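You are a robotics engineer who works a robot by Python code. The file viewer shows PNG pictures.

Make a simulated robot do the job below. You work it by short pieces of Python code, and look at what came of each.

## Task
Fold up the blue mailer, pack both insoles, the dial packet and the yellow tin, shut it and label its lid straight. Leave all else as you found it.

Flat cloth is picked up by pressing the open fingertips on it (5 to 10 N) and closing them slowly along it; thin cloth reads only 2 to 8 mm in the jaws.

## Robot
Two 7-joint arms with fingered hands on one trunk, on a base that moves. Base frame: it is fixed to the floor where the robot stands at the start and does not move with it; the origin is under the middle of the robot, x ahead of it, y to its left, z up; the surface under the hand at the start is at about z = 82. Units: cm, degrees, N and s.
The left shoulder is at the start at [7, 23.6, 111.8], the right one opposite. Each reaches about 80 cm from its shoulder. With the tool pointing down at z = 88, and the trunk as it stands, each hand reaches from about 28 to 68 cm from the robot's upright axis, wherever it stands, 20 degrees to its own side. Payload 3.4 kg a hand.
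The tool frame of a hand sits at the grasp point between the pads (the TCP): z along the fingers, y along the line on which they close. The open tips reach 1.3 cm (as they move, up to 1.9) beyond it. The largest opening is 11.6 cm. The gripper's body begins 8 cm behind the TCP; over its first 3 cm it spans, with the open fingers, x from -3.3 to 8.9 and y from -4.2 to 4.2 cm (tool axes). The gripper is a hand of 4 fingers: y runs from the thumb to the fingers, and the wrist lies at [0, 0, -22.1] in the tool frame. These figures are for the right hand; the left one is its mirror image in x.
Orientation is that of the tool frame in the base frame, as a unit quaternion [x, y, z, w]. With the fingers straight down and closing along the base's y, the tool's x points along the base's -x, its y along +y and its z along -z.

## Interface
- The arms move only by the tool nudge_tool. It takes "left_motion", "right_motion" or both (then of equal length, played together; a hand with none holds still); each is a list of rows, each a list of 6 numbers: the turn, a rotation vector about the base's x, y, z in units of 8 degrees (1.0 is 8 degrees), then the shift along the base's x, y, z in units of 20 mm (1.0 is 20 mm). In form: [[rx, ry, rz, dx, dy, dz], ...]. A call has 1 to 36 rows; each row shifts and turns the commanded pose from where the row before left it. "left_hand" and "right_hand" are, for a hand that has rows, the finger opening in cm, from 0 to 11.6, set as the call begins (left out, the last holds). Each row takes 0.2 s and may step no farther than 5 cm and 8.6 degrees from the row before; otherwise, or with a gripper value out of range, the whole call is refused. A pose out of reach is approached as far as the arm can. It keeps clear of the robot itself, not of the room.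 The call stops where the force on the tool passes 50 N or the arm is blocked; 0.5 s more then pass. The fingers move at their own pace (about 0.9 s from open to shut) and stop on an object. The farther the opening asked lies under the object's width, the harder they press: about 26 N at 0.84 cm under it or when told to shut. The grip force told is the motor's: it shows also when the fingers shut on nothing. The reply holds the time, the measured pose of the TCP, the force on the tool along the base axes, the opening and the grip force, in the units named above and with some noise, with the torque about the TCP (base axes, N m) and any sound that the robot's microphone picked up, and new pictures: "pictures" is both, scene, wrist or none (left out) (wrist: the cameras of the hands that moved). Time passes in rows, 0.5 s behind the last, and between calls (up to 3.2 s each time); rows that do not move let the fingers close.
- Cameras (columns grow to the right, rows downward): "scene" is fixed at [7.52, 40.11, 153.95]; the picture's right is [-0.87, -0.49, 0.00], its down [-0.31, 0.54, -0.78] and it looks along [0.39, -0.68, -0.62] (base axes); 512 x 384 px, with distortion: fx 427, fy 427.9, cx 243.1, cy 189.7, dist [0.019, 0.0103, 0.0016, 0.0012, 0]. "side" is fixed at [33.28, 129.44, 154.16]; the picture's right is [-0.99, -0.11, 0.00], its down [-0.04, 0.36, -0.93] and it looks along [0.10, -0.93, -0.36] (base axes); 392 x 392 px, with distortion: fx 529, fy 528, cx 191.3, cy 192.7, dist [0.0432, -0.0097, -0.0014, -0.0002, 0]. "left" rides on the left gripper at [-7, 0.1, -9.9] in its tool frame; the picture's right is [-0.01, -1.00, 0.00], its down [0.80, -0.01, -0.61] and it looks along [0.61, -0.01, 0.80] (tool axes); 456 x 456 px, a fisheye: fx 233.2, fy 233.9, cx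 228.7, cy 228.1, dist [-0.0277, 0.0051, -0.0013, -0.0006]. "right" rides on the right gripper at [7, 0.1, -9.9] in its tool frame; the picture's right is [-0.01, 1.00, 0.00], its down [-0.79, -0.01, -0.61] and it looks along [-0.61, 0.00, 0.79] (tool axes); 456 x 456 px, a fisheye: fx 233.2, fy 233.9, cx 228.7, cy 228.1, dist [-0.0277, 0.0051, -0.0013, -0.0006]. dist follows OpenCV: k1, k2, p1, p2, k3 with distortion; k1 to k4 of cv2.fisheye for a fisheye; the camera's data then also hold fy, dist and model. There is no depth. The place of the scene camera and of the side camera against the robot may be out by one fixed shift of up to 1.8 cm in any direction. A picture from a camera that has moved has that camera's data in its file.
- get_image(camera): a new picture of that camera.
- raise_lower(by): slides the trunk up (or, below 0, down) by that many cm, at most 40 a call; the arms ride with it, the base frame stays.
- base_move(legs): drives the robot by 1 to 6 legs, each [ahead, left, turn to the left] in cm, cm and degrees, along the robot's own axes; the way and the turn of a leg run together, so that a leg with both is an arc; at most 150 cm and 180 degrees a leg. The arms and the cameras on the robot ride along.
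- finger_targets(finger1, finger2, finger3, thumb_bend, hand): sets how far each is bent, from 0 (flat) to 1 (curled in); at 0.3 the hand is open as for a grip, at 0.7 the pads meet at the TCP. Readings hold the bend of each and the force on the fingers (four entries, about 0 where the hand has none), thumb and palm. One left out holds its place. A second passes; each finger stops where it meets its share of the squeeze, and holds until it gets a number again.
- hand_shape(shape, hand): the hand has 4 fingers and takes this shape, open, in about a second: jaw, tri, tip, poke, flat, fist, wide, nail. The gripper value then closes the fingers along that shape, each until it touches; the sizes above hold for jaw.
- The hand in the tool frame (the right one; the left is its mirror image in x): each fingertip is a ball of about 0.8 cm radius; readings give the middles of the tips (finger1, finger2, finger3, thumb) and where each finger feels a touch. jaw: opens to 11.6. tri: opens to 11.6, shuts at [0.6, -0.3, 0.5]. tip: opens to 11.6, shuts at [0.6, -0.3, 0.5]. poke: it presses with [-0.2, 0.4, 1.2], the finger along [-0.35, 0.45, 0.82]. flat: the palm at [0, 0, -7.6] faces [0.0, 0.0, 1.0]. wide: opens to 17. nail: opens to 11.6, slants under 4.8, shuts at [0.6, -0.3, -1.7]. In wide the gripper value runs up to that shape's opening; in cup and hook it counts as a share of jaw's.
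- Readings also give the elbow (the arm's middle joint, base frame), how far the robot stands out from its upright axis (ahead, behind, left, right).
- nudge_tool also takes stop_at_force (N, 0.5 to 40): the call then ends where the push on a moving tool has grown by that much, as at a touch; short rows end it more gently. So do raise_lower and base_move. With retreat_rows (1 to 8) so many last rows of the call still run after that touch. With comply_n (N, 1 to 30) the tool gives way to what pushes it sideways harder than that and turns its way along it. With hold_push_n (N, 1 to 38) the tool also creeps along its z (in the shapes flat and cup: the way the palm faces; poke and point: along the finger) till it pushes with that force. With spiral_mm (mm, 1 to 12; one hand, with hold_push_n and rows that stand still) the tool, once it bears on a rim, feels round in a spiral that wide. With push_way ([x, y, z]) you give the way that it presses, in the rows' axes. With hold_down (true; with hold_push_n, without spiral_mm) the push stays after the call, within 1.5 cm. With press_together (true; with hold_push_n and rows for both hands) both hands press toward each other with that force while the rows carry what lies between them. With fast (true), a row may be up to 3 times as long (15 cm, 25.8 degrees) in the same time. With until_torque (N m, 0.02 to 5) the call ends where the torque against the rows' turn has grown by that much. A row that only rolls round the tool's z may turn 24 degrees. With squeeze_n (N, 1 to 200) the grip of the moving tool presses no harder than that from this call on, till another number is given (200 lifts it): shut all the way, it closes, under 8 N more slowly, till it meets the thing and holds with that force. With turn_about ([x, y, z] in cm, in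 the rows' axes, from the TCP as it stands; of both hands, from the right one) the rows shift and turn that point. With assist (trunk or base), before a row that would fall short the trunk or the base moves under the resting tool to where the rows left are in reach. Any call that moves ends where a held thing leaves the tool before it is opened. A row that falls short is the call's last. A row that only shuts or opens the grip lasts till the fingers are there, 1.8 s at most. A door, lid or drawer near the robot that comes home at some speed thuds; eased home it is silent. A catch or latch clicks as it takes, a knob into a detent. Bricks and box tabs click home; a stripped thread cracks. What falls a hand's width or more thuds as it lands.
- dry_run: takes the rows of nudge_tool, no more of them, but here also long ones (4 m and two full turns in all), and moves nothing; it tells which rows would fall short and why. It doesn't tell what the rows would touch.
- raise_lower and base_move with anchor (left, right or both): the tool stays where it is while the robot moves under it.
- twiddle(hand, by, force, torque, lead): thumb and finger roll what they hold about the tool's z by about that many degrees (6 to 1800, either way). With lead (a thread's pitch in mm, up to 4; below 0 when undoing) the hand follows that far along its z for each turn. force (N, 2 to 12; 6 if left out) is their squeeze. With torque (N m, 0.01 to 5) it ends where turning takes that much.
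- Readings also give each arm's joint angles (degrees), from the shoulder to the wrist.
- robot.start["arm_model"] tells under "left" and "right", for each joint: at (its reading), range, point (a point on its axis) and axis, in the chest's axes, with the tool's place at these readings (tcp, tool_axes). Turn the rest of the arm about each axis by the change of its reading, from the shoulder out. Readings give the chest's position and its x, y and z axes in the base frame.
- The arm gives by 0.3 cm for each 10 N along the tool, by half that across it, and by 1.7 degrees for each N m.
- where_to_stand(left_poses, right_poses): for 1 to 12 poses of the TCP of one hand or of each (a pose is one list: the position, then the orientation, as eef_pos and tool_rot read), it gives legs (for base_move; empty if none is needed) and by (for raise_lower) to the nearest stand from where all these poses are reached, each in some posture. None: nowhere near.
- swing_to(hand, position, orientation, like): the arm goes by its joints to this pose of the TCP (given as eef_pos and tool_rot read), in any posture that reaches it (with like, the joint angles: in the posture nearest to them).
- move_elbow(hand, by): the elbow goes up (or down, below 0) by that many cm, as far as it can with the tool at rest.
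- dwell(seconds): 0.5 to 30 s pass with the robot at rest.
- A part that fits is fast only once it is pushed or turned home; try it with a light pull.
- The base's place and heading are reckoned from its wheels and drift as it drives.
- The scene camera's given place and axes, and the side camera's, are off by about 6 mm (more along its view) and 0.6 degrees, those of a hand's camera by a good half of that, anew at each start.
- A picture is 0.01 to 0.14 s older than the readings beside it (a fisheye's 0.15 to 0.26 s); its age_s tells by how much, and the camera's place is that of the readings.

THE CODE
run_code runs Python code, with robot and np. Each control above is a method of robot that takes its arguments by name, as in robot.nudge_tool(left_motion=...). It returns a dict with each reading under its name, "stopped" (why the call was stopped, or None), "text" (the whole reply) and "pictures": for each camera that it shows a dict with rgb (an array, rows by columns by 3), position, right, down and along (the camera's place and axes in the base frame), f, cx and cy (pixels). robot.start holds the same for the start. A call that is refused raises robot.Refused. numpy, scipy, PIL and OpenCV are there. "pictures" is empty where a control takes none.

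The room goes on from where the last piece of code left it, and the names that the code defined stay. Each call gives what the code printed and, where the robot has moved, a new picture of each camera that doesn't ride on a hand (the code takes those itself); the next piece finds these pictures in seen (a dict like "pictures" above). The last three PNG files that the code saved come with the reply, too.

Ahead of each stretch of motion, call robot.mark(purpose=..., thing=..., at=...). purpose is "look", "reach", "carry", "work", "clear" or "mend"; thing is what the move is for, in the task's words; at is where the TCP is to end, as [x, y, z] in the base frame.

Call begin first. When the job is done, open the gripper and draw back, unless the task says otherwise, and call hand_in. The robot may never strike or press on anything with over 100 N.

Request:
begin()

```text
The code runs in /workdir/runs/start0.
clock: 0.0
left_eef_pos: [56.19, 14.31, 103.3]
left_tool_rot: [0.001, 1.0, 0.001, 0.0]
left_force: [0.6, 0.7, -0.7]
left_wrist_torque: [0.0, 0.0, 0.0]
left_finger_gap: 11.56
left_grasp_force: 0.0
left_shape: jaw
left_bend: [0.3, 0.3, 0.3, 0.3]
left_finger forces: [0.1, 0.0, 0.0, 0.0, 0.1, 0.0]
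left_fingertips: [[-1.88, 6.53, 0.53], [1.91, 6.59, 0.48], [1.94, -6.61, 0.48], [-1.97, -6.59, 0.45]]
left_joint angles: [95.8, 22.8, -72.4, 65.6, -93.4, 110.2, -46.9]
left_elbow: [32.91, 31.73, 115.78]
right_eef_pos: [37.41, -29.31, 96.31]
right_tool_rot: [-0.001, 1.0, 0.0, 0.0]
right_force: [0.2, -0.7, 0.1]
right_wrist_torque: [-0.01, 0.0, 0.02]
right_finger_gap: 11.58
right_grasp_force: 0.0
right_shape: jaw
right_bend: [0.3, 0.3, 0.3, 0.3]
right_finger forces: [0.0, 0.1, 0.0, 0.0, 0.0, 0.0]
right_fingertips: [[1.9, 6.6, 0.55], [-1.95, 6.6, 0.49], [-1.95, -6.63, 0.55], [1.93, -6.61, 0.52]]
right_joint angles: [47.0, 67.6, -28.9, 126.2, -90.9, 115.0, 140.0]
right_elbow: [17.4, -48.61, 105.98]
trunk travel left (down, up): [-62.5, 31.5]
robot x, y, heading: [0.29, 0.16, -0.0]
stands out: [65.7, 26.3, 39.0, 56.0]
chest position: [0.36, -0.07, 111.72]
chest axes: [[1.0, 0.0, -0.0028], [0.0, 1.0, 0.0008], [0.0028, -0.0008, 1.0]]
at 0 s; pictures: scene, side
```

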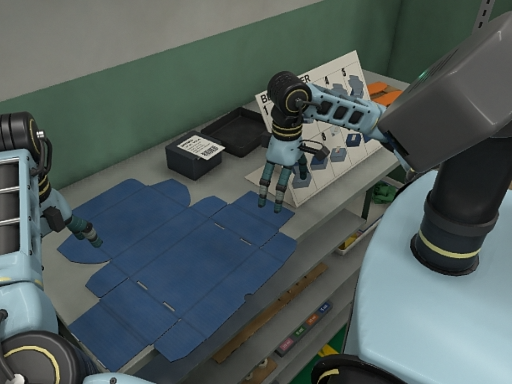

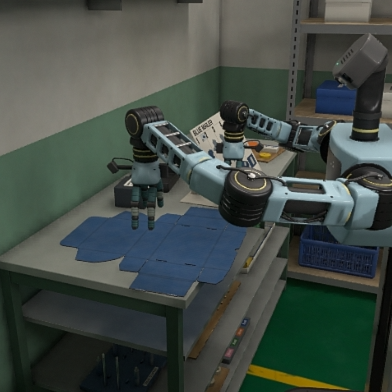

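```python
from PIL import Image
import cv2, os, json
print(robot.start.keys())
print(robot.start['text'])
pics={}
for c in ['scene','side','left','right']:
    r=robot.get_image(camera=c)
    print(r.keys())
    p=r['pictures'][c]
    pics[c]=p
    print({k:v for k,v in p.items() if k!='rgb'})
    im=Image.fromarray(p['rgb'])
    im.resize((im.width*2,im.height*2),Image.LANCZOS).save(f'{c}0.png')
print(os.getcwd(), os.listdir('.'))
```

```text
dict_keys(['stopped', 'text', 'clock', 'left_eef_pos', 'left_tool_rot', 'left_force', 'left_wrist_torque', 'left_finger_gap', 'left_grasp_force', 'left_shape', 'left_bend', 'left_finger forces', 'left_fingertips', 'left_joint angles', 'left_elbow', 'right_eef_pos', 'right_tool_rot', 'right_force', 'right_wrist_torque', 'right_finger_gap', 'right_grasp_force', 'right_shape', 'right_bend', 'right_finger forces', 'right_fingertips', 'right_joint angles', 'right_elbow', 'trunk travel left (down, up)', 'robot x, y, heading', 'stands out', 'chest position', 'chest axes', 'pictures', 'arm_model'])
clock: 0.0
left_eef_pos: [56.19, 14.31, 103.3]
left_tool_rot: [0.001, 1.0, 0.001, 0.0]
left_force: [0.6, 0.7, -0.7]
left_wrist_torque: [0.0, 0.0, 0.0]
left_finger_gap: 11.56
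left_grasp_force: 0.0
left_shape: jaw
left_bend: [0.3, 0.3, 0.3, 0.3]
left_finger forces: [0.1, 0.0, 0.0, 0.0, 0.1, 0.0]
left_fingertips: [[-1.88, 6.53, 0.53], [1.91, 6.59, 0.48], [1.94, -6.61, 0.48], [-1.97, -6.59, 0.45]]
left_joint angles: [95.8, 22.8, -72.4, 65.6, -93.4, 110.2, -46.9]
left_elbow: [32.91, 31.73, 115.78]
right_eef_pos: [37.41, -29.31, 96.31]
right_tool_rot: [-0.001, 1.0, 0.0, 0.0]
right_force: [0.2, -0.7, 0.1]
right_wrist_torque: [-0.01, 0.0, 0.02]
right_finger_gap: 11.58
right_grasp_force: 0.0
right_shape: jaw
right_bend: [0.3, 0.3, 0.3, 0.3]
right_finger forces: [0.0, 0.1, 0.0, 0.0, 0.0, 0.0]
right_fingertips: [[1.9, 6.6, 0.55], [-1.95, 6.6, 0.49], [-1.95, -6.63, 0.55], [1.93, -6.61, 0.52]]
right_joint angles: [47.0, 67.6, -28.9, 126.2, -90.9, 115.0, 140.0]
right_elbow: [17.4, -48.61, 105.98]
trunk travel left (down, up): [-62.5, 31.5]
robot x, y, heading: [0.29, 0.16, -0.0]
stands out: [65.7, 26.3, 39.0, 56.0]
chest position: [0.36, -0.07, 111.72]
chest axes: [[1.0, 0.0, -0.0028], [0.0, 1.0, 0.0008], [0.0028, -0.0008, 1.0]]
dict_keys(['stopped', 'text', 'taken', 'pictures'])
{'position': array([  7.52,  40.11, 153.95]), 'right': array([-0.8706, -0.4919,  0.    ]), 'down': array([-0.3058,  0.5412, -0.7833]), 'along': array([ 0.3853, -0.6819, -0.6217]), 'f': 427.0, 'cx': 243.1, 'cy': 189.7, 'fy': 427.9, 'dist': array([0.019 , 0.0103, 0.0016, 0.0012, 0.    ]), 'model': 'radial', 'age_s': 0.074}
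dict_keys(['stopped', 'text', 'taken', 'pictures'])
{'position': array([ 33.28, 129.44, 154.16]), 'right': array([-0.994 , -0.1091,  0.    ]), 'down': array([-0.0397,  0.3618, -0.9314]), 'along': array([ 0.1016, -0.9258, -0.364 ]), 'f': 529.0, 'cx': 191.3, 'cy': 192.7, 'fy': 528.0, 'dist': array([ 0.0432, -0.0097, -0.0014, -0.0002,  0.    ]), 'model': 'radial', 'age_s': 0.079}
dict_keys(['stopped', 'text', 'taken', 'pictures'])
{'position': array([ 63.12,  14.21, 113.28]), 'right': array([ 9.e-03, -1.e+00,  5.e-04]), 'down': array([-0.7951, -0.0068,  0.6065]), 'along': array([-0.6065, -0.0059, -0.7951]), 'f': 233.2, 'cx': 228.7, 'cy': 228.1, 'fy': 233.9, 'dist': array([-0.0277,  0.0051, -0.0013, -0.0006]), 'model': 'fisheye', 'age_s': 0.243}
dict_keys(['stopped', 'text', 'taken', 'pictures'])
{'position': array([ 30.47, -29.09, 106.16]), 'right': array([ 7.8e-03,  1.0e+00, -7.0e-04]), 'down': array([ 0.7952, -0.0059,  0.6063]), 'along': array([ 0.6063, -0.0052, -0.7952]), 'f': 233.2, 'cx': 228.7, 'cy': 228.1, 'fy': 233.9, 'dist': array([-0.0277,  0.0051, -0.0013, -0.0006]), 'model': 'fisheye', 'age_s': 0.193}
/workdir/runs/start0 ['now.json', '.link', 'left0.png', '.new', '.mark', 'side0.png', '.shown', 'right0.png', 'scene0.png', 'printed.txt', 'pics']
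at 0 s; pictures: side0.png, left0.png, right0.png
```

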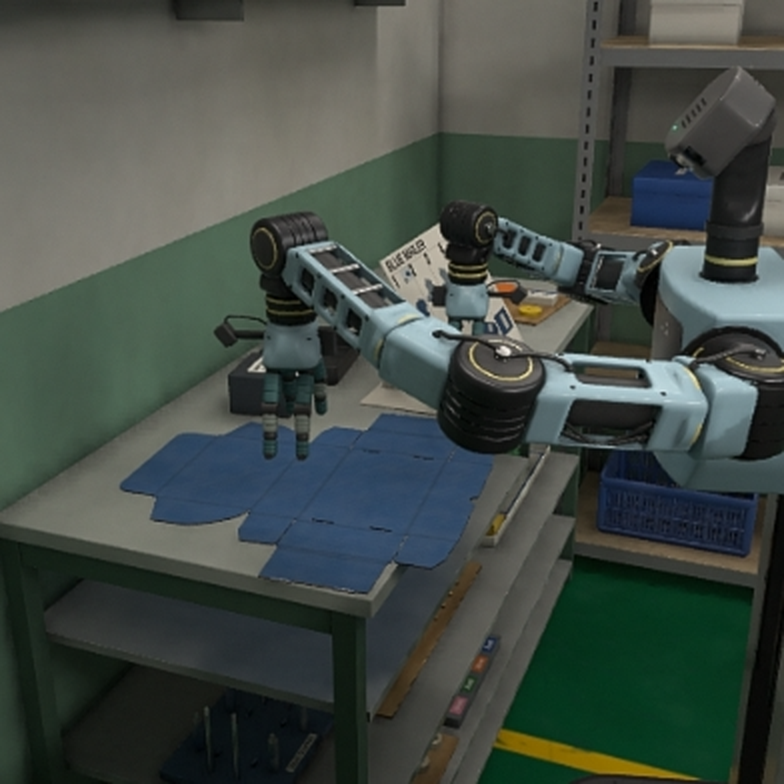

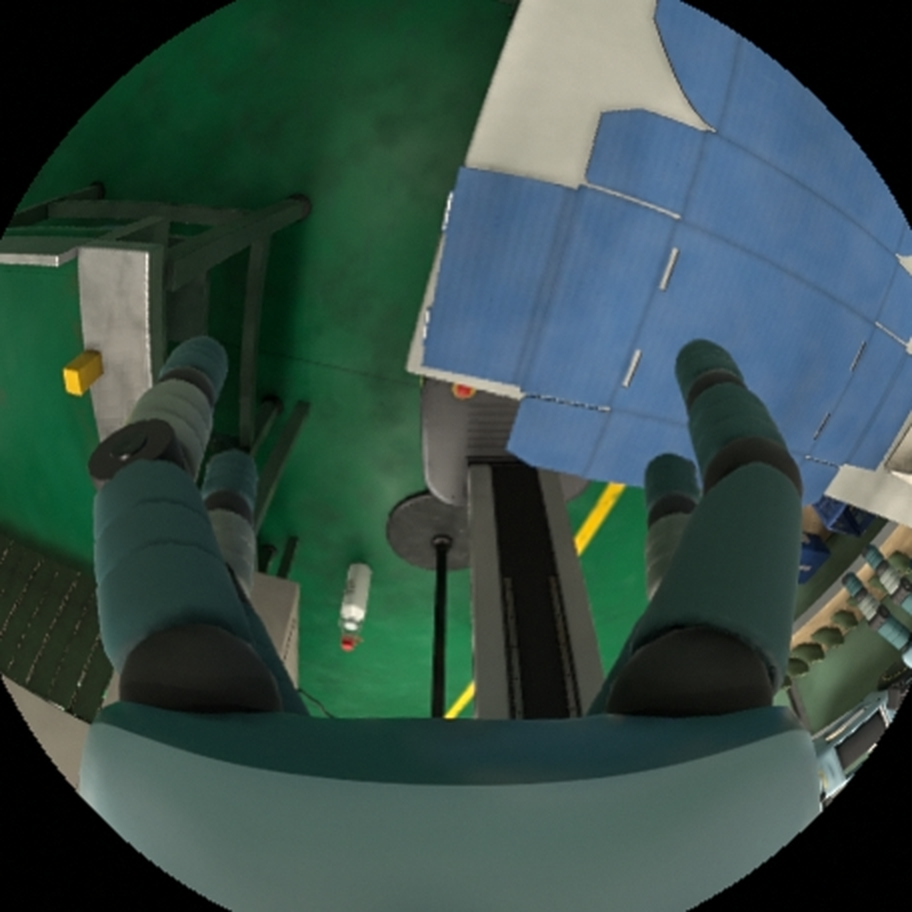

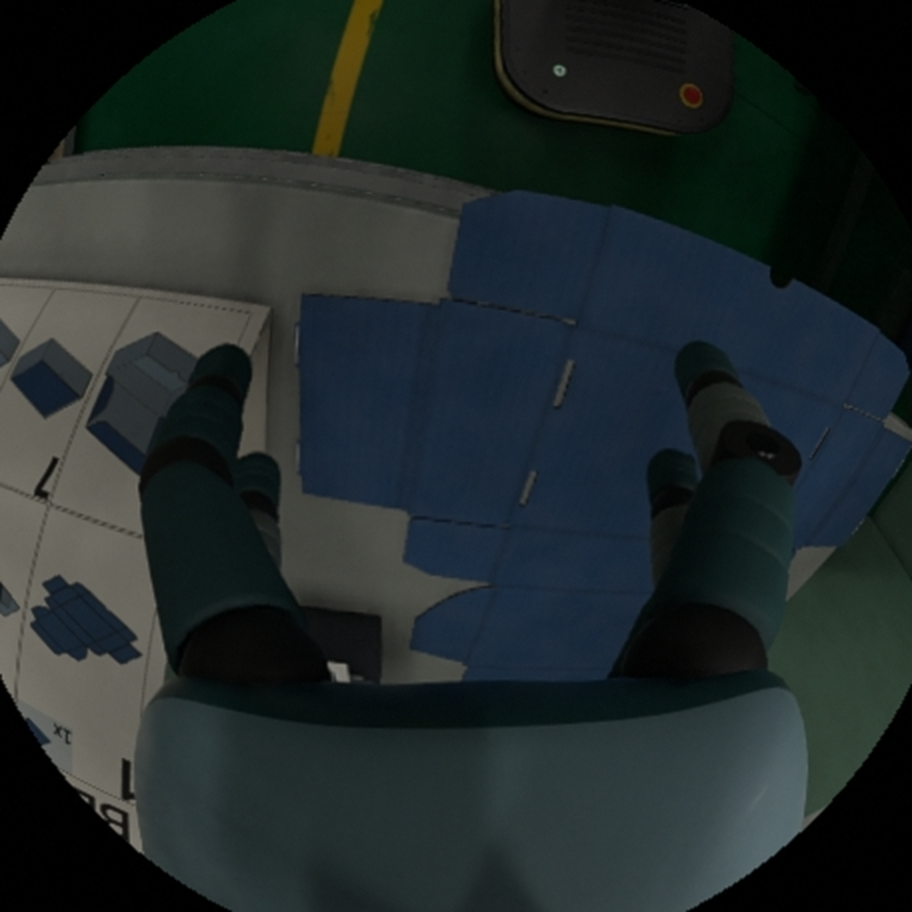

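View /workdir/runs/start0/scene0.png

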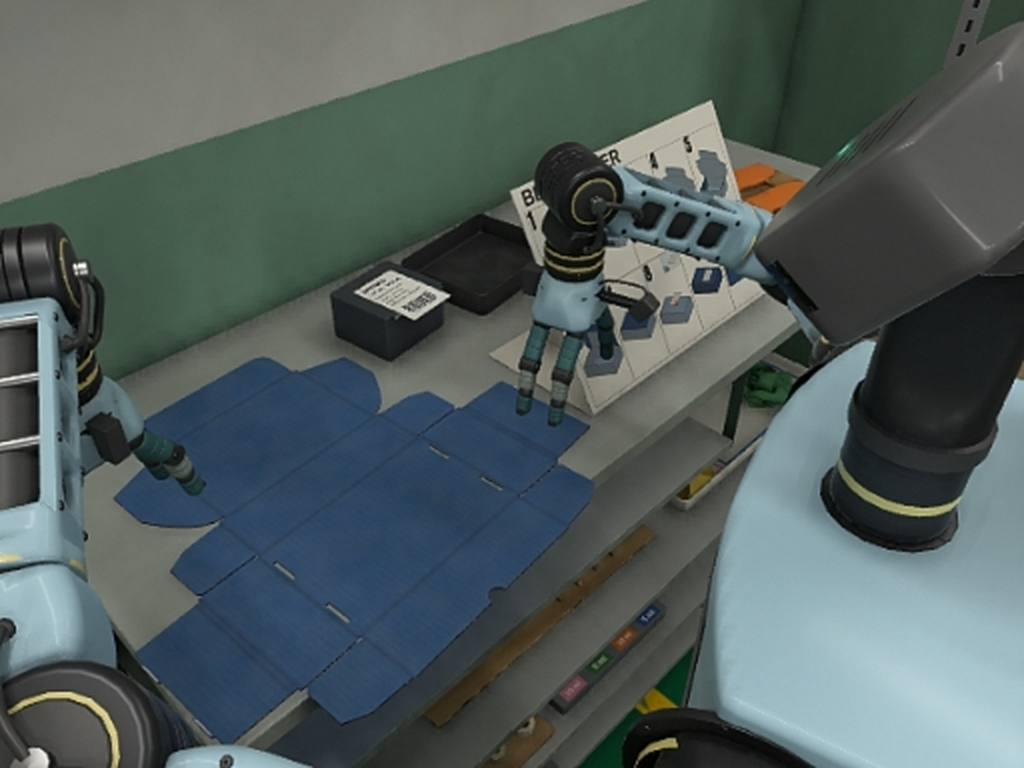

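```python
def crop(p,box,s,name,gain=1.0):
    rgb=p['rgb'] if isinstance(p,dict) else p
    im=Image.fromarray(np.clip(rgb.astype(float)*gain,0,255).astype(np.uint8)).crop(box)
    im=im.resize((int(im.width*s),int(im.height*s)),Image.LANCZOS); im.save(name); return im
crop(pics['scene'],(240,40,420,220),5,'a.png',1.2)
crop(pics['side'],(170,90,320,220),6,'b.png',1.2)
crop(pics['scene'],(150,90,290,190),6,'c.png',1.4)
print(json.dumps(robot.start['arm_model'],default=lambda o:o.tolist()))
```

```text
{"left": {"at": [95.81, 22.77, -72.41, 65.62, -93.42, 110.2, -46.95], "range": [[-66.0, 170.0], [-23.0, 147.0], [-147.0, 147.0], [2.0, 144.0], [-164.0, 164.0], [-115.0, 115.0], [-172.0, 172.0]], "point": [[6.68, 17.0, 0.02], [6.68, 23.69, 0.01], [14.21, 26.87, 0.8], [32.73, 31.76, 3.6], [41.37, 27.59, 6.84], [55.49, 14.37, 14.04], [55.51, 14.37, 8.54]], "axis": [[0.0, -1.0, 0.0008], [-0.1041, 0.0007, 0.9946], [-0.9171, -0.3871, -0.0957], [0.2156, -0.2794, -0.9357], [-0.6841, 0.6406, -0.3489], [0.6827, 0.7307, 0.0028], [-0.0047, 0.0005, 1.0]], "slides": [false, false, false, false, false, false, false], "tcp": [55.59, 14.36, -8.1], "tool_axes": [[-1.0, 0.0001, -0.0047], [0.0001, 1.0, -0.0005], [0.0047, -0.0005, -1.0]]}, "right": {"at": [46.97, 67.58, -28.93, 126.19, -90.88, 115.01, 140.04], "range": [[-66.0, 170.0], [-23.0, 147.0], [-147.0, 147.0], [2.0, 144.0], [-164.0, 164.0], [-115.0, 115.0], [-172.0, 172.0]], "point": [[6.68, -16.83, 0.04], [6.68, -23.52, 0.05], [8.98, -31.11, -2.08], [16.98, -48.28, -6.07], [24.82, -43.36, -1.97], [36.79, -29.01, 6.8], [36.81, -29.02, 1.3]], "axis": [[0.0, -1.0, 0.0008], [-0.6803, -0.0006, -0.7329], [0.2796, -0.9246, -0.2588], [-0.2639, -0.3332, 0.9052], [0.58, 0.6951, 0.4249], [-0.7666, 0.6421, -0.0041], [0.0047, -0.0009, -1.0]], "slides":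 [false, false, false, false, false, false, false], "tcp": [36.89, -29.03, -15.34], "tool_axes": [[-1.0, -0.0002, -0.0047], [-0.0002, 1.0, -0.0009], [0.0047, -0.0009, -1.0]]}}
at 0 s; pictures: a.png, b.png, c.png
```

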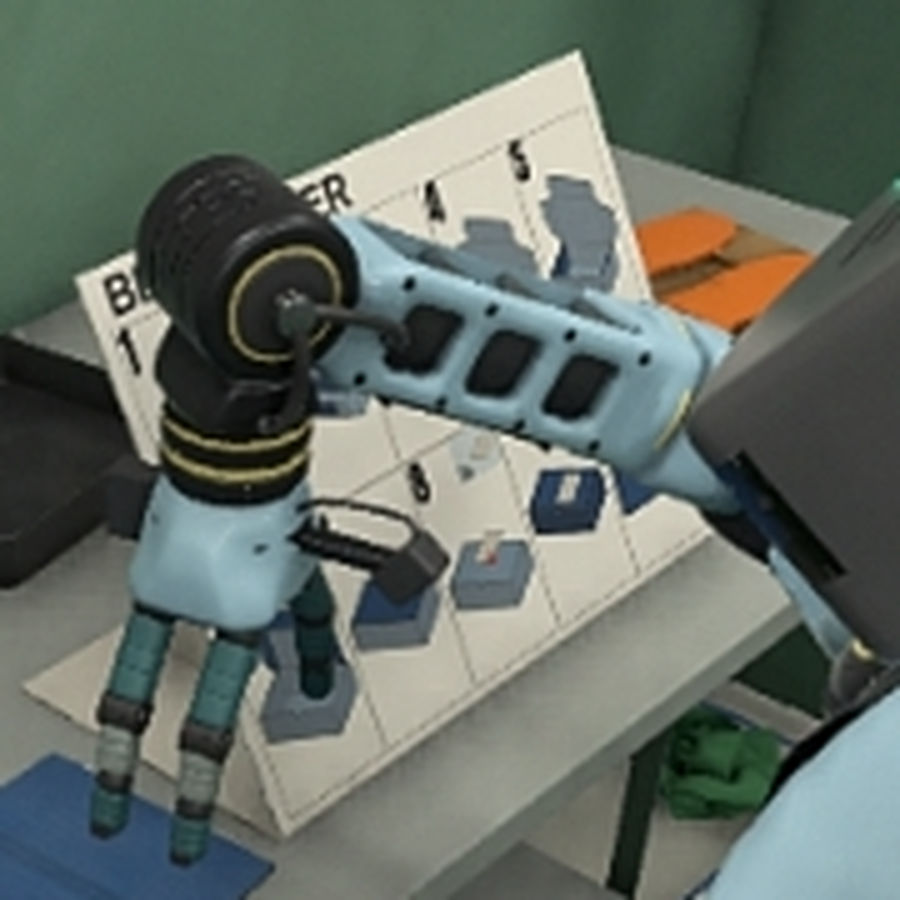

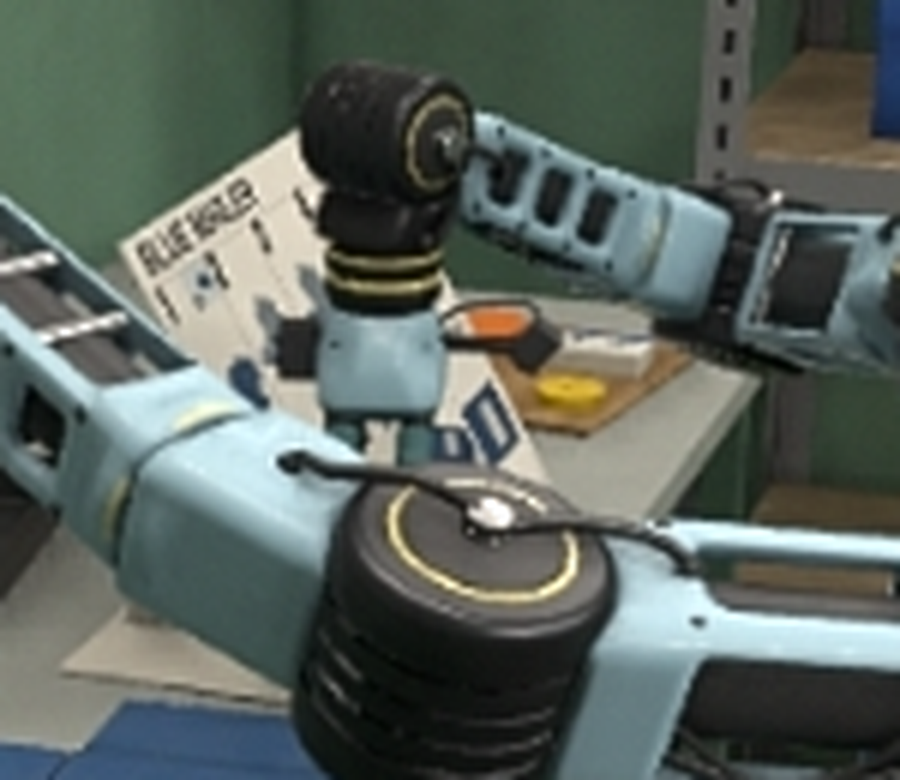

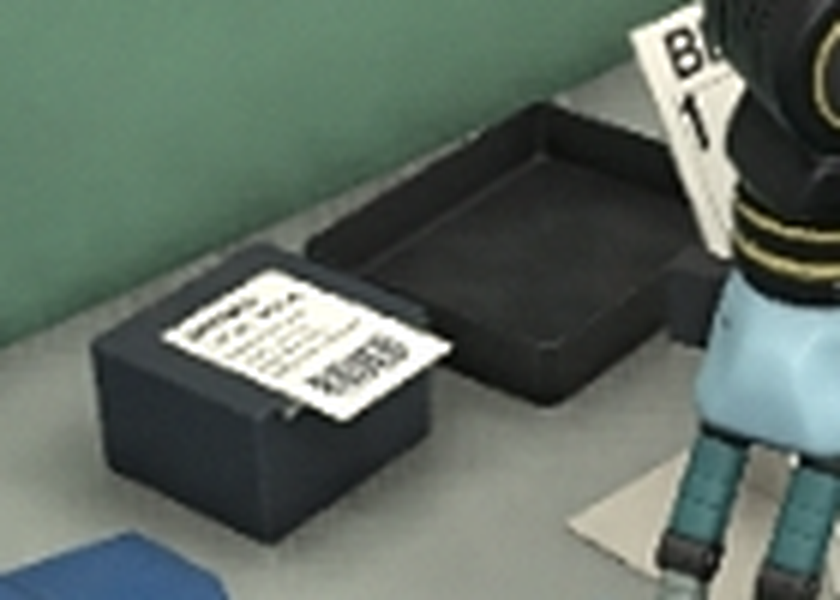

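```python
lib = r'''
import numpy as np, cv2
from PIL import Image, ImageDraw
from scipy.spatial.transform import Rotation as Rot
def proj(p,P):
    P=np.asarray(P,float); sh=P.shape[:-1]; P=P.reshape(-1,3)-p['position']
    X=P@p['right']; Y=P@p['down']; Z=P@p['along']
    d=p['dist']
    if p['model']=='fisheye':
        r=np.hypot(X,Y); th=np.arctan2(r,Z)
        td=th*(1+d[0]*th**2+d[1]*th**4+d[2]*th**6+d[3]*th**8)
        s=td/np.maximum(r,1e-9); u=p['f']*X*s+p['cx']; v=p['fy']*Y*s+p['cy']
        bad=th>1.35
    else:
        bad=Z<1e-3
        Z=np.where(bad,1,Z)
        x=X/Z;y=Y/Z;r2=x*x+y*y
        k=1+d[0]*r2+d[1]*r2**2+d[4]*r2**3
        xd=x*k+2*d[2]*x*y+d[3]*(r2+2*x*x); yd=y*k+d[2]*(r2+2*y*y)+2*d[3]*x*y
        u=p['f']*xd+p['cx']; v=p['fy']*yd+p['cy']
        bad|=r2>1.2
    u=np.where(bad,-1e4,u);v=np.where(bad,-1e4,v)
    return np.stack([u,v],-1).reshape(sh+(2,))
def ray(p,uv):
    u,v=uv; xd=(u-p['cx'])/p['f']; yd=(v-p['cy'])/p['fy']; d=p['dist']
    if p['model']=='fisheye':
        td=np.hypot(xd,yd); th=td
        for _ in range(20):
            th=td/(1+d[0]*th**2+d[1]*th**4+d[2]*th**6+d[3]*th**8)
        s=np.sin(th)/max(td,1e-9); c=np.array([xd*s,yd*s,np.cos(th)])
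    else:
        x,y=xd,yd
        for _ in range(20):
            r2=x*x+y*y;k=1+d[0]*r2+d[1]*r2**2+d[4]*r2**3
            x=(xd-(2*d[2]*x*y+d[3]*(r2+2*x*x)))/k; y=(yd-(d[2]*(r2+2*y*y)+2*d[3]*x*y))/k
        c=np.array([x,y,1.]);c/=np.linalg.norm(c)
    return c[0]*p['right']+c[1]*p['down']+c[2]*p['along']
def hit(p,uv,z):
    r=ray(p,uv); return p['position']+r*(z-p['position'][2])/r[2]
def tri(obs):
    A=np.zeros((3,3));b=np.zeros(3)
    for p,uv in obs:
        r=ray(p,uv);M=np.eye(3)-np.outer(r,r);A+=M;b+=M@p['position']
    X=np.linalg.solve(A,b)
    return X,[float(np.linalg.norm(np.cross(ray(p,uv),X-p['position']))) for p,uv in obs]
def topview(p,z,xr,yr,s=10,name=None,gain=1.0,grid=5):
    # up = +x, left = +y
    H=int((xr[1]-xr[0])*s);W=int((yr[1]-yr[0])*s)
    xs=xr[1]-(np.arange(H)+.5)/s; ys=yr[1]-(np.arange(W)+.5)/s
    X,Y=np.meshgrid(xs,ys,indexing='ij')
    uv=proj(p,np.stack([X,Y,np.full_like(X,z)],-1)).astype(np.float32)
    im=cv2.remap(p['rgb'],uv[...,0],uv[...,1],cv2.INTER_CUBIC)
    im=np.clip(im.astype(float)*gain,0,255).astype(np.uint8)
    I=Image.fromarray(im)
    if grid:
        D=ImageDraw.Draw(I)
        for x in np.arange(np.ceil(xr[0]/grid)*grid,xr[1],grid):
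            for y in np.arange(np.ceil(yr[0]/grid)*grid,yr[1],grid):
                u=(yr[1]-y)*s;v=(xr[1]-x)*s
                D.line([u-2,v,u+2,v],fill=(255,60,60));D.line([u,v-2,u,v+2],fill=(255,60,60))
            D.text((2,(xr[1]-x)*s-5),'%g'%x,fill=(255,255,0))
        for y in np.arange(np.ceil(yr[0]/grid)*grid,yr[1],grid):
            D.text(((yr[1]-y)*s-6,2),'%g'%y,fill=(255,255,0))
    if name: I.save(name)
    return I
'''
open('lib.py','w').write(lib); exec(lib)
topview(pics['scene'],82,(20,90),(-50,30),13,'a.png',1.4)
topview(pics['left'],82,(20,90),(-50,30),13,'b.png',1.0)
topview(pics['right'],82,(20,90),(-50,30),13,'c.png',2.0)
```

```text
at 0 s; pictures: a.png, b.png, c.png
```

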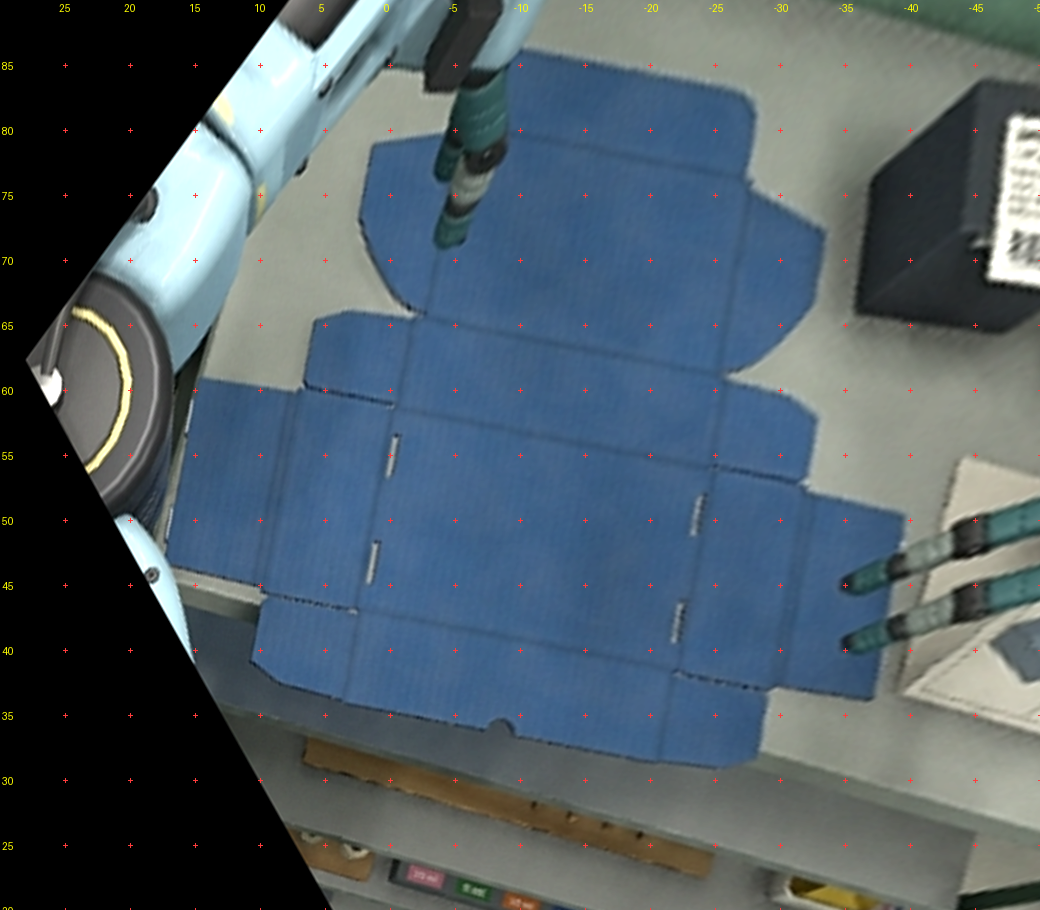

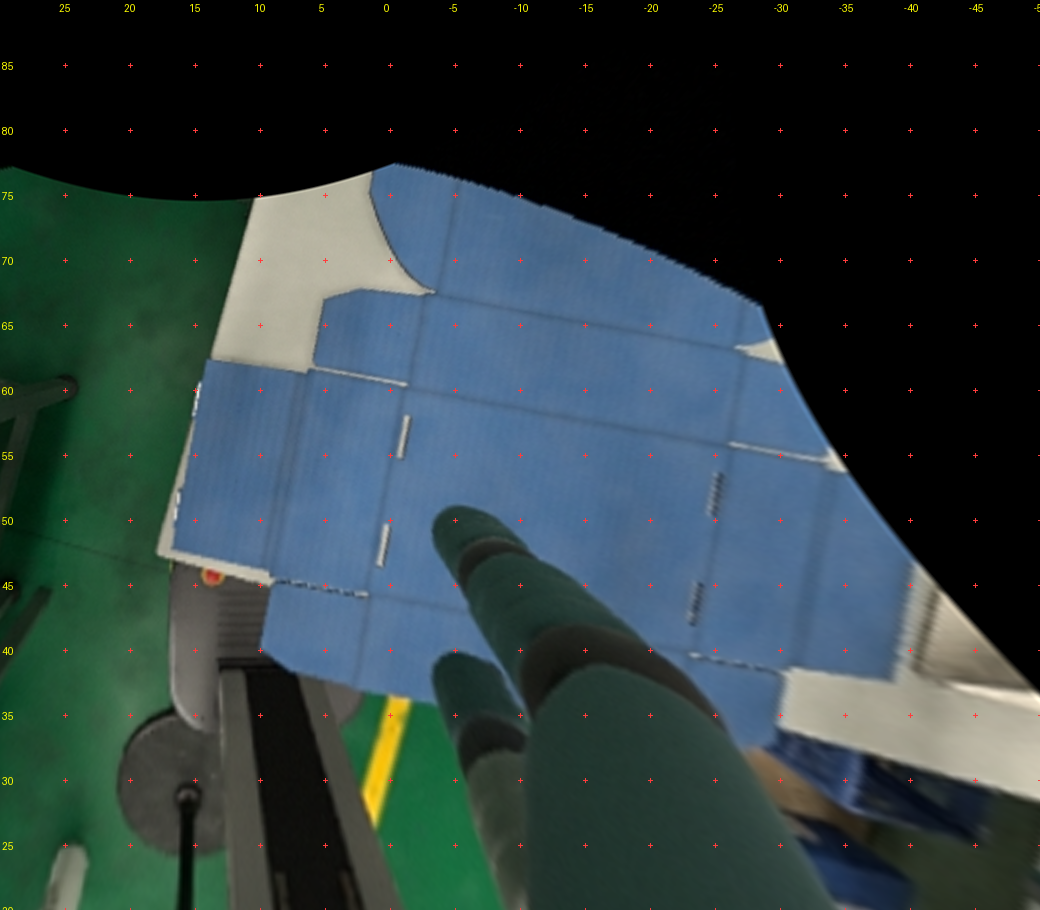

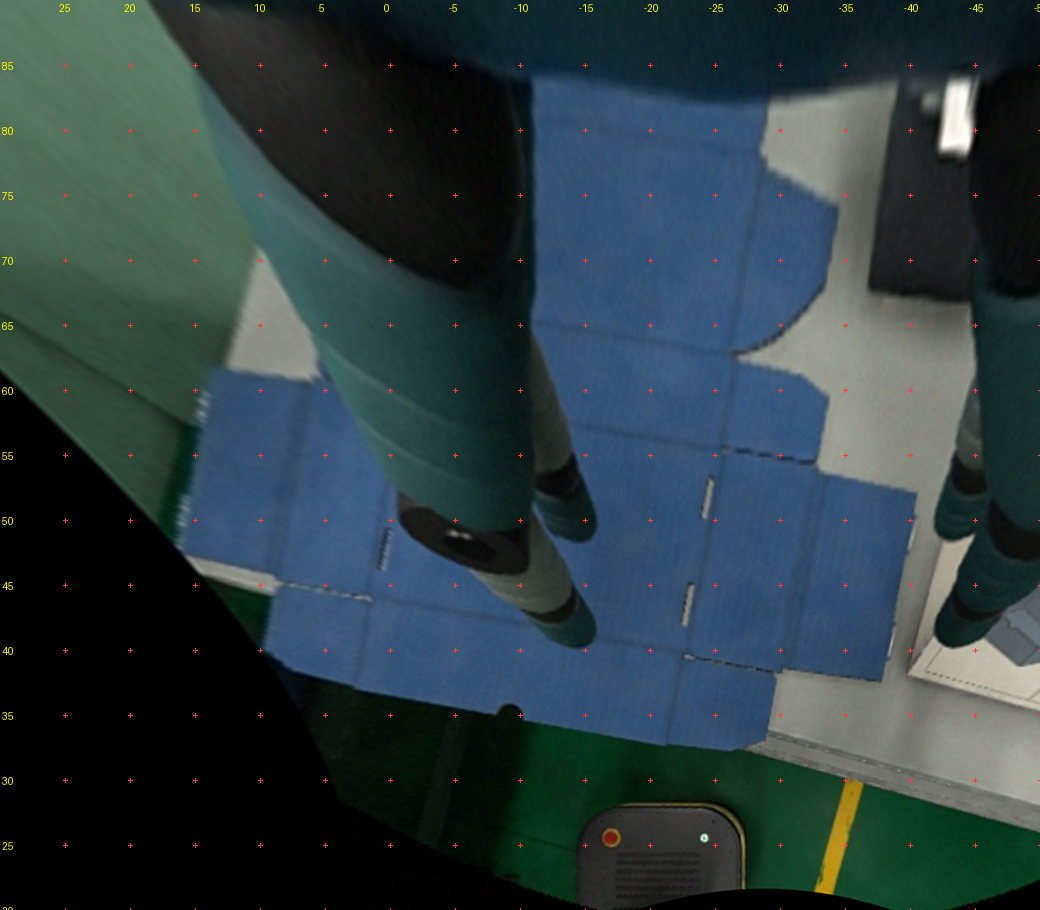

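```python
def avg(cam,n=8):
    ps=[robot.get_image(camera=cam)['pictures'][cam] for _ in range(n)]
    p=dict(ps[0]); p['rgb']=np.mean([q['rgb'].astype(float) for q in ps],0).round().astype(np.uint8)
    for k in ['position','right','down','along']: p[k]=np.mean([q[k] for q in ps],0)
    return p
P0={c:avg(c) for c in ['scene','side','left','right']}
import pickle; pickle.dump(P0,open('P0.pk','wb'))
# board corners
TL,e=tri([(P0['scene'],(255.5,95)),(P0['side'],(170+118/6,90+243/6))]);print(TL,e)
BL=hit(P0['scene'],(297,207),82.2);print(BL, hit(P0['right'],(270/2,308/2),82.2))
print(hit(P0['scene'],(244.6,178),82.2))
topview(P0['scene'],82,(0,90),(-130,-30),10,'a.png',1.4)
topview(P0['side'],82,(0,100),(-130,30),7,'b.png',1.4)
crop(P0['right'],(0,120,160,440),4,'c.png',2.0)
```

```text
[ 52.54795176 -45.00788363 107.75804921] [0.7010179978003596, 0.7009195703533232]
[ 36.42128297 -39.19177336  82.2       ] [ 38.17542659 -39.74079418  82.2       ]
[ 54.20801503 -43.37129297  82.2       ]
at 0 s; pictures: a.png, b.png, c.png
```

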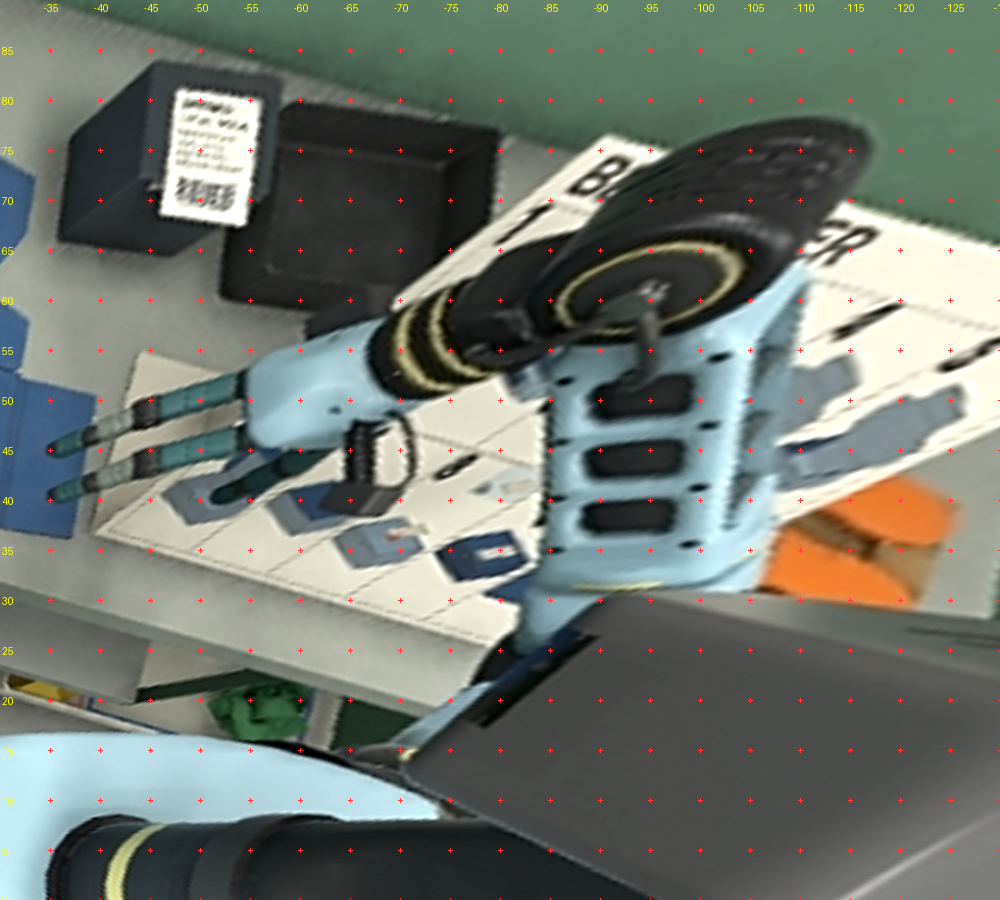

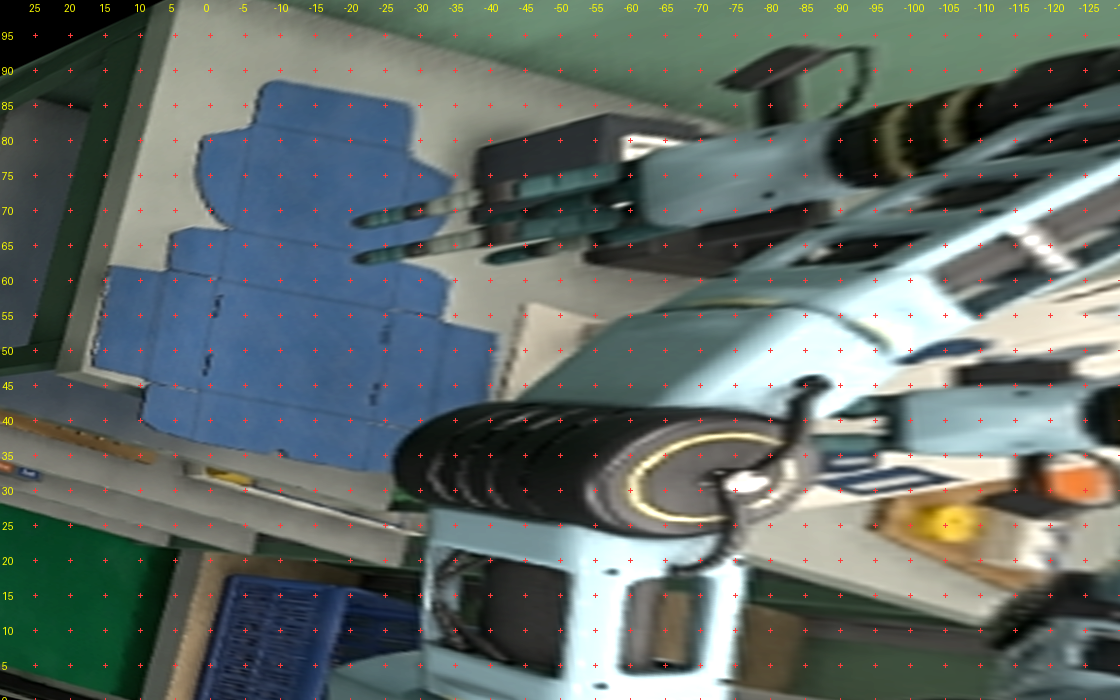

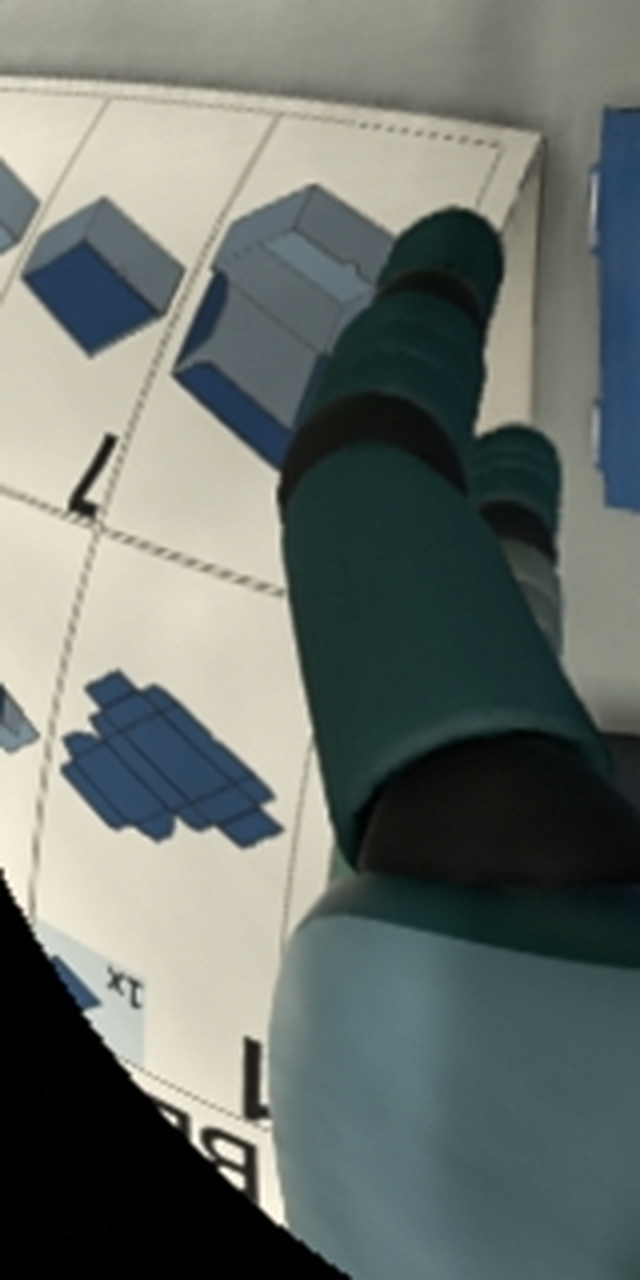

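```python
crop(P0['left'],(195,0,456,260),4,'a.png',1.0)
crop(P0['right'],(130,80,330,345),4.5,'b.png',2.2)
crop(P0['side'],(50,195,260,305),6,'c.png',1.5)
```

```text
at 0 s; pictures: a.png, b.png, c.png
```

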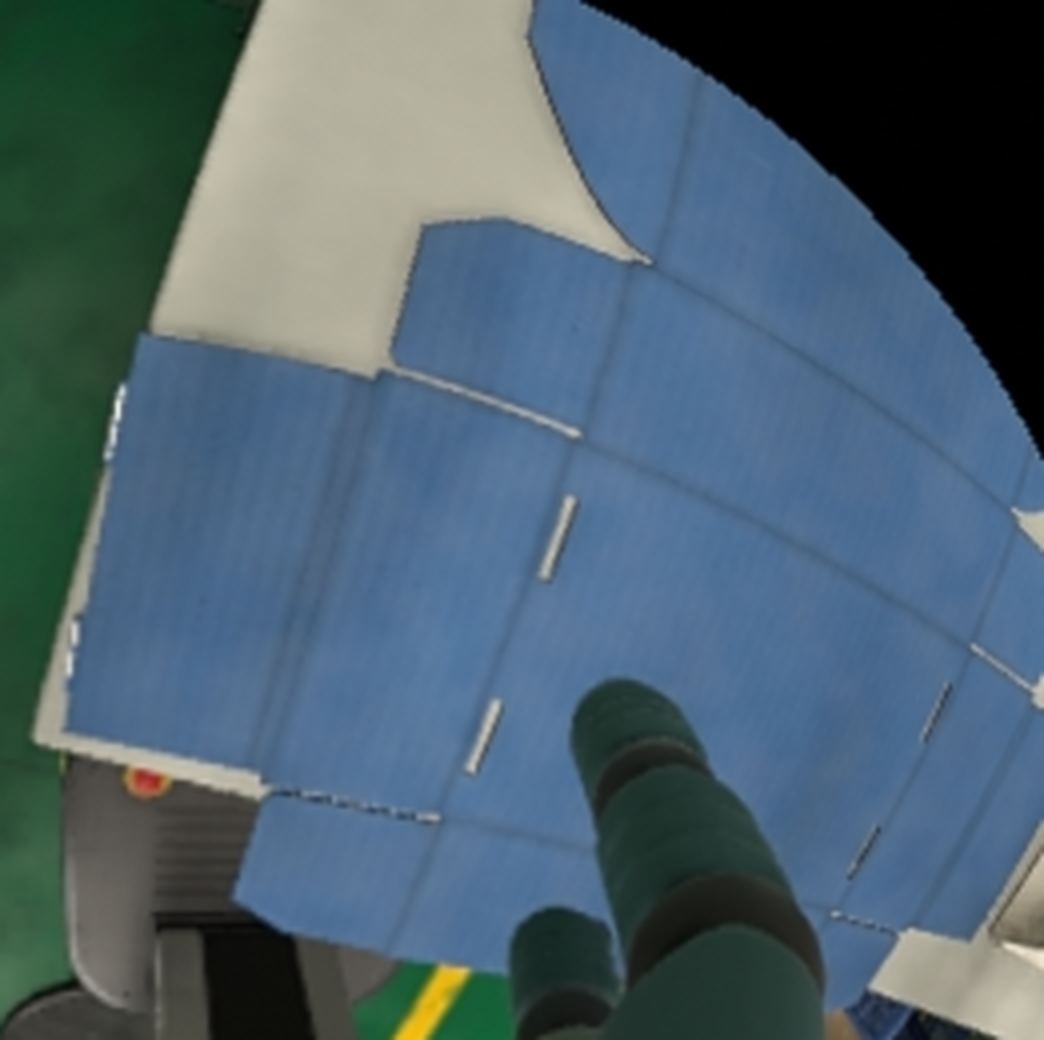

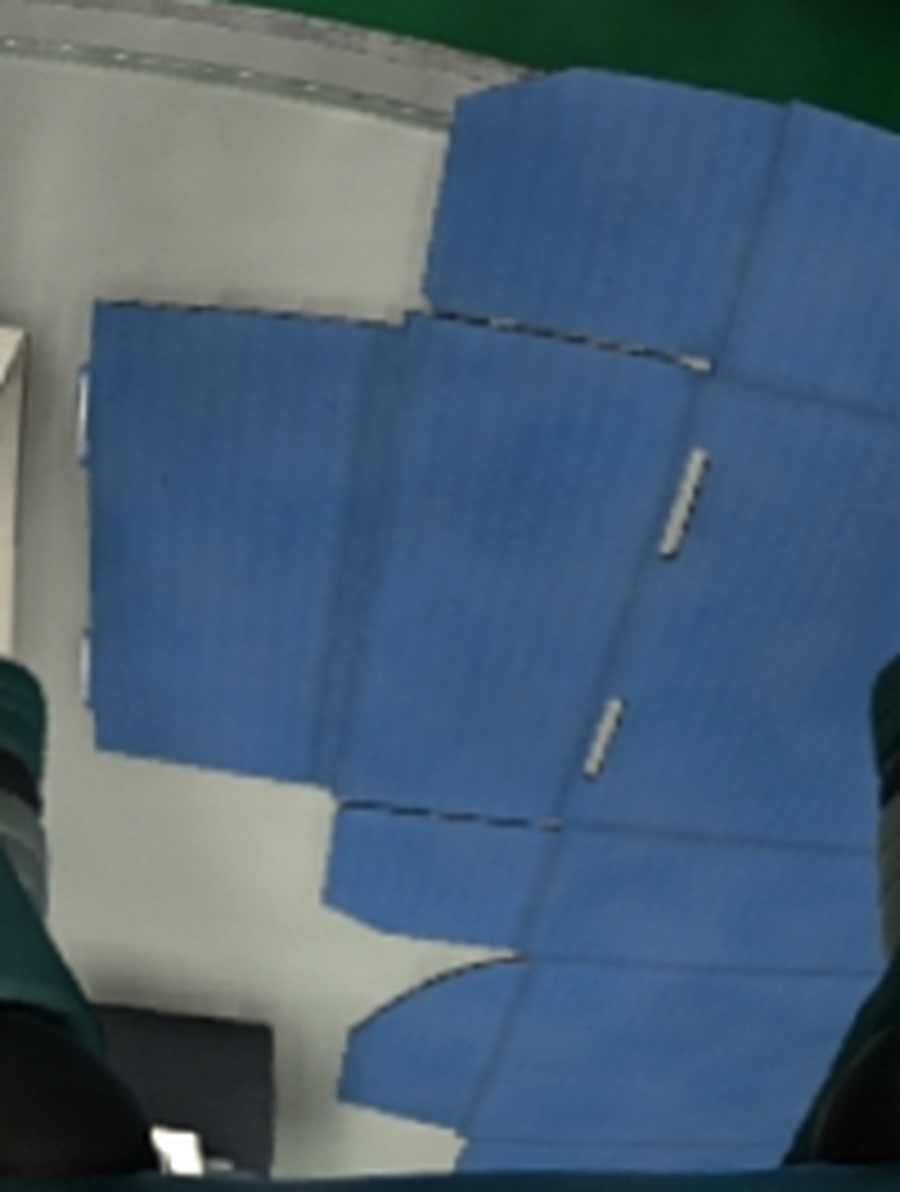

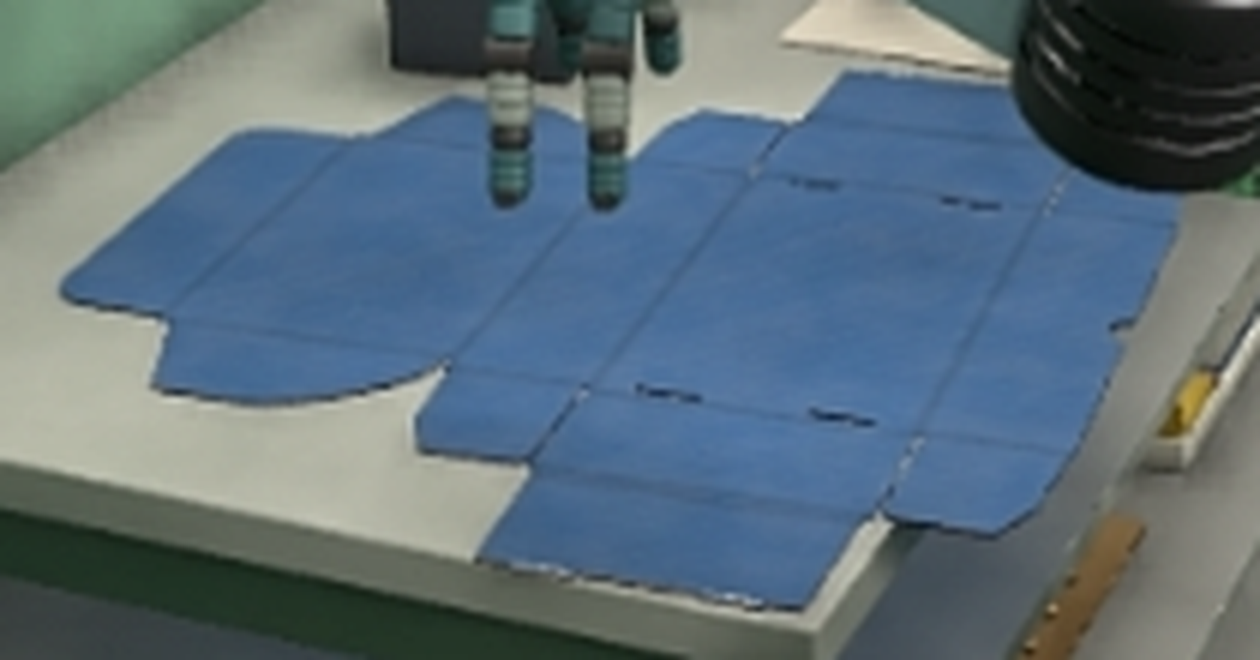

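```python
crop(P0['scene'],(50,170,305,375),5,'a.png',1.6)
crop(P0['scene'],(230,60,350,225),7,'b.png',1.4)
crop(P0['side'],(105,95,260,240),7,'c.png',1.4)
```

```text
at 0 s; pictures: a.png, b.png, c.png
```

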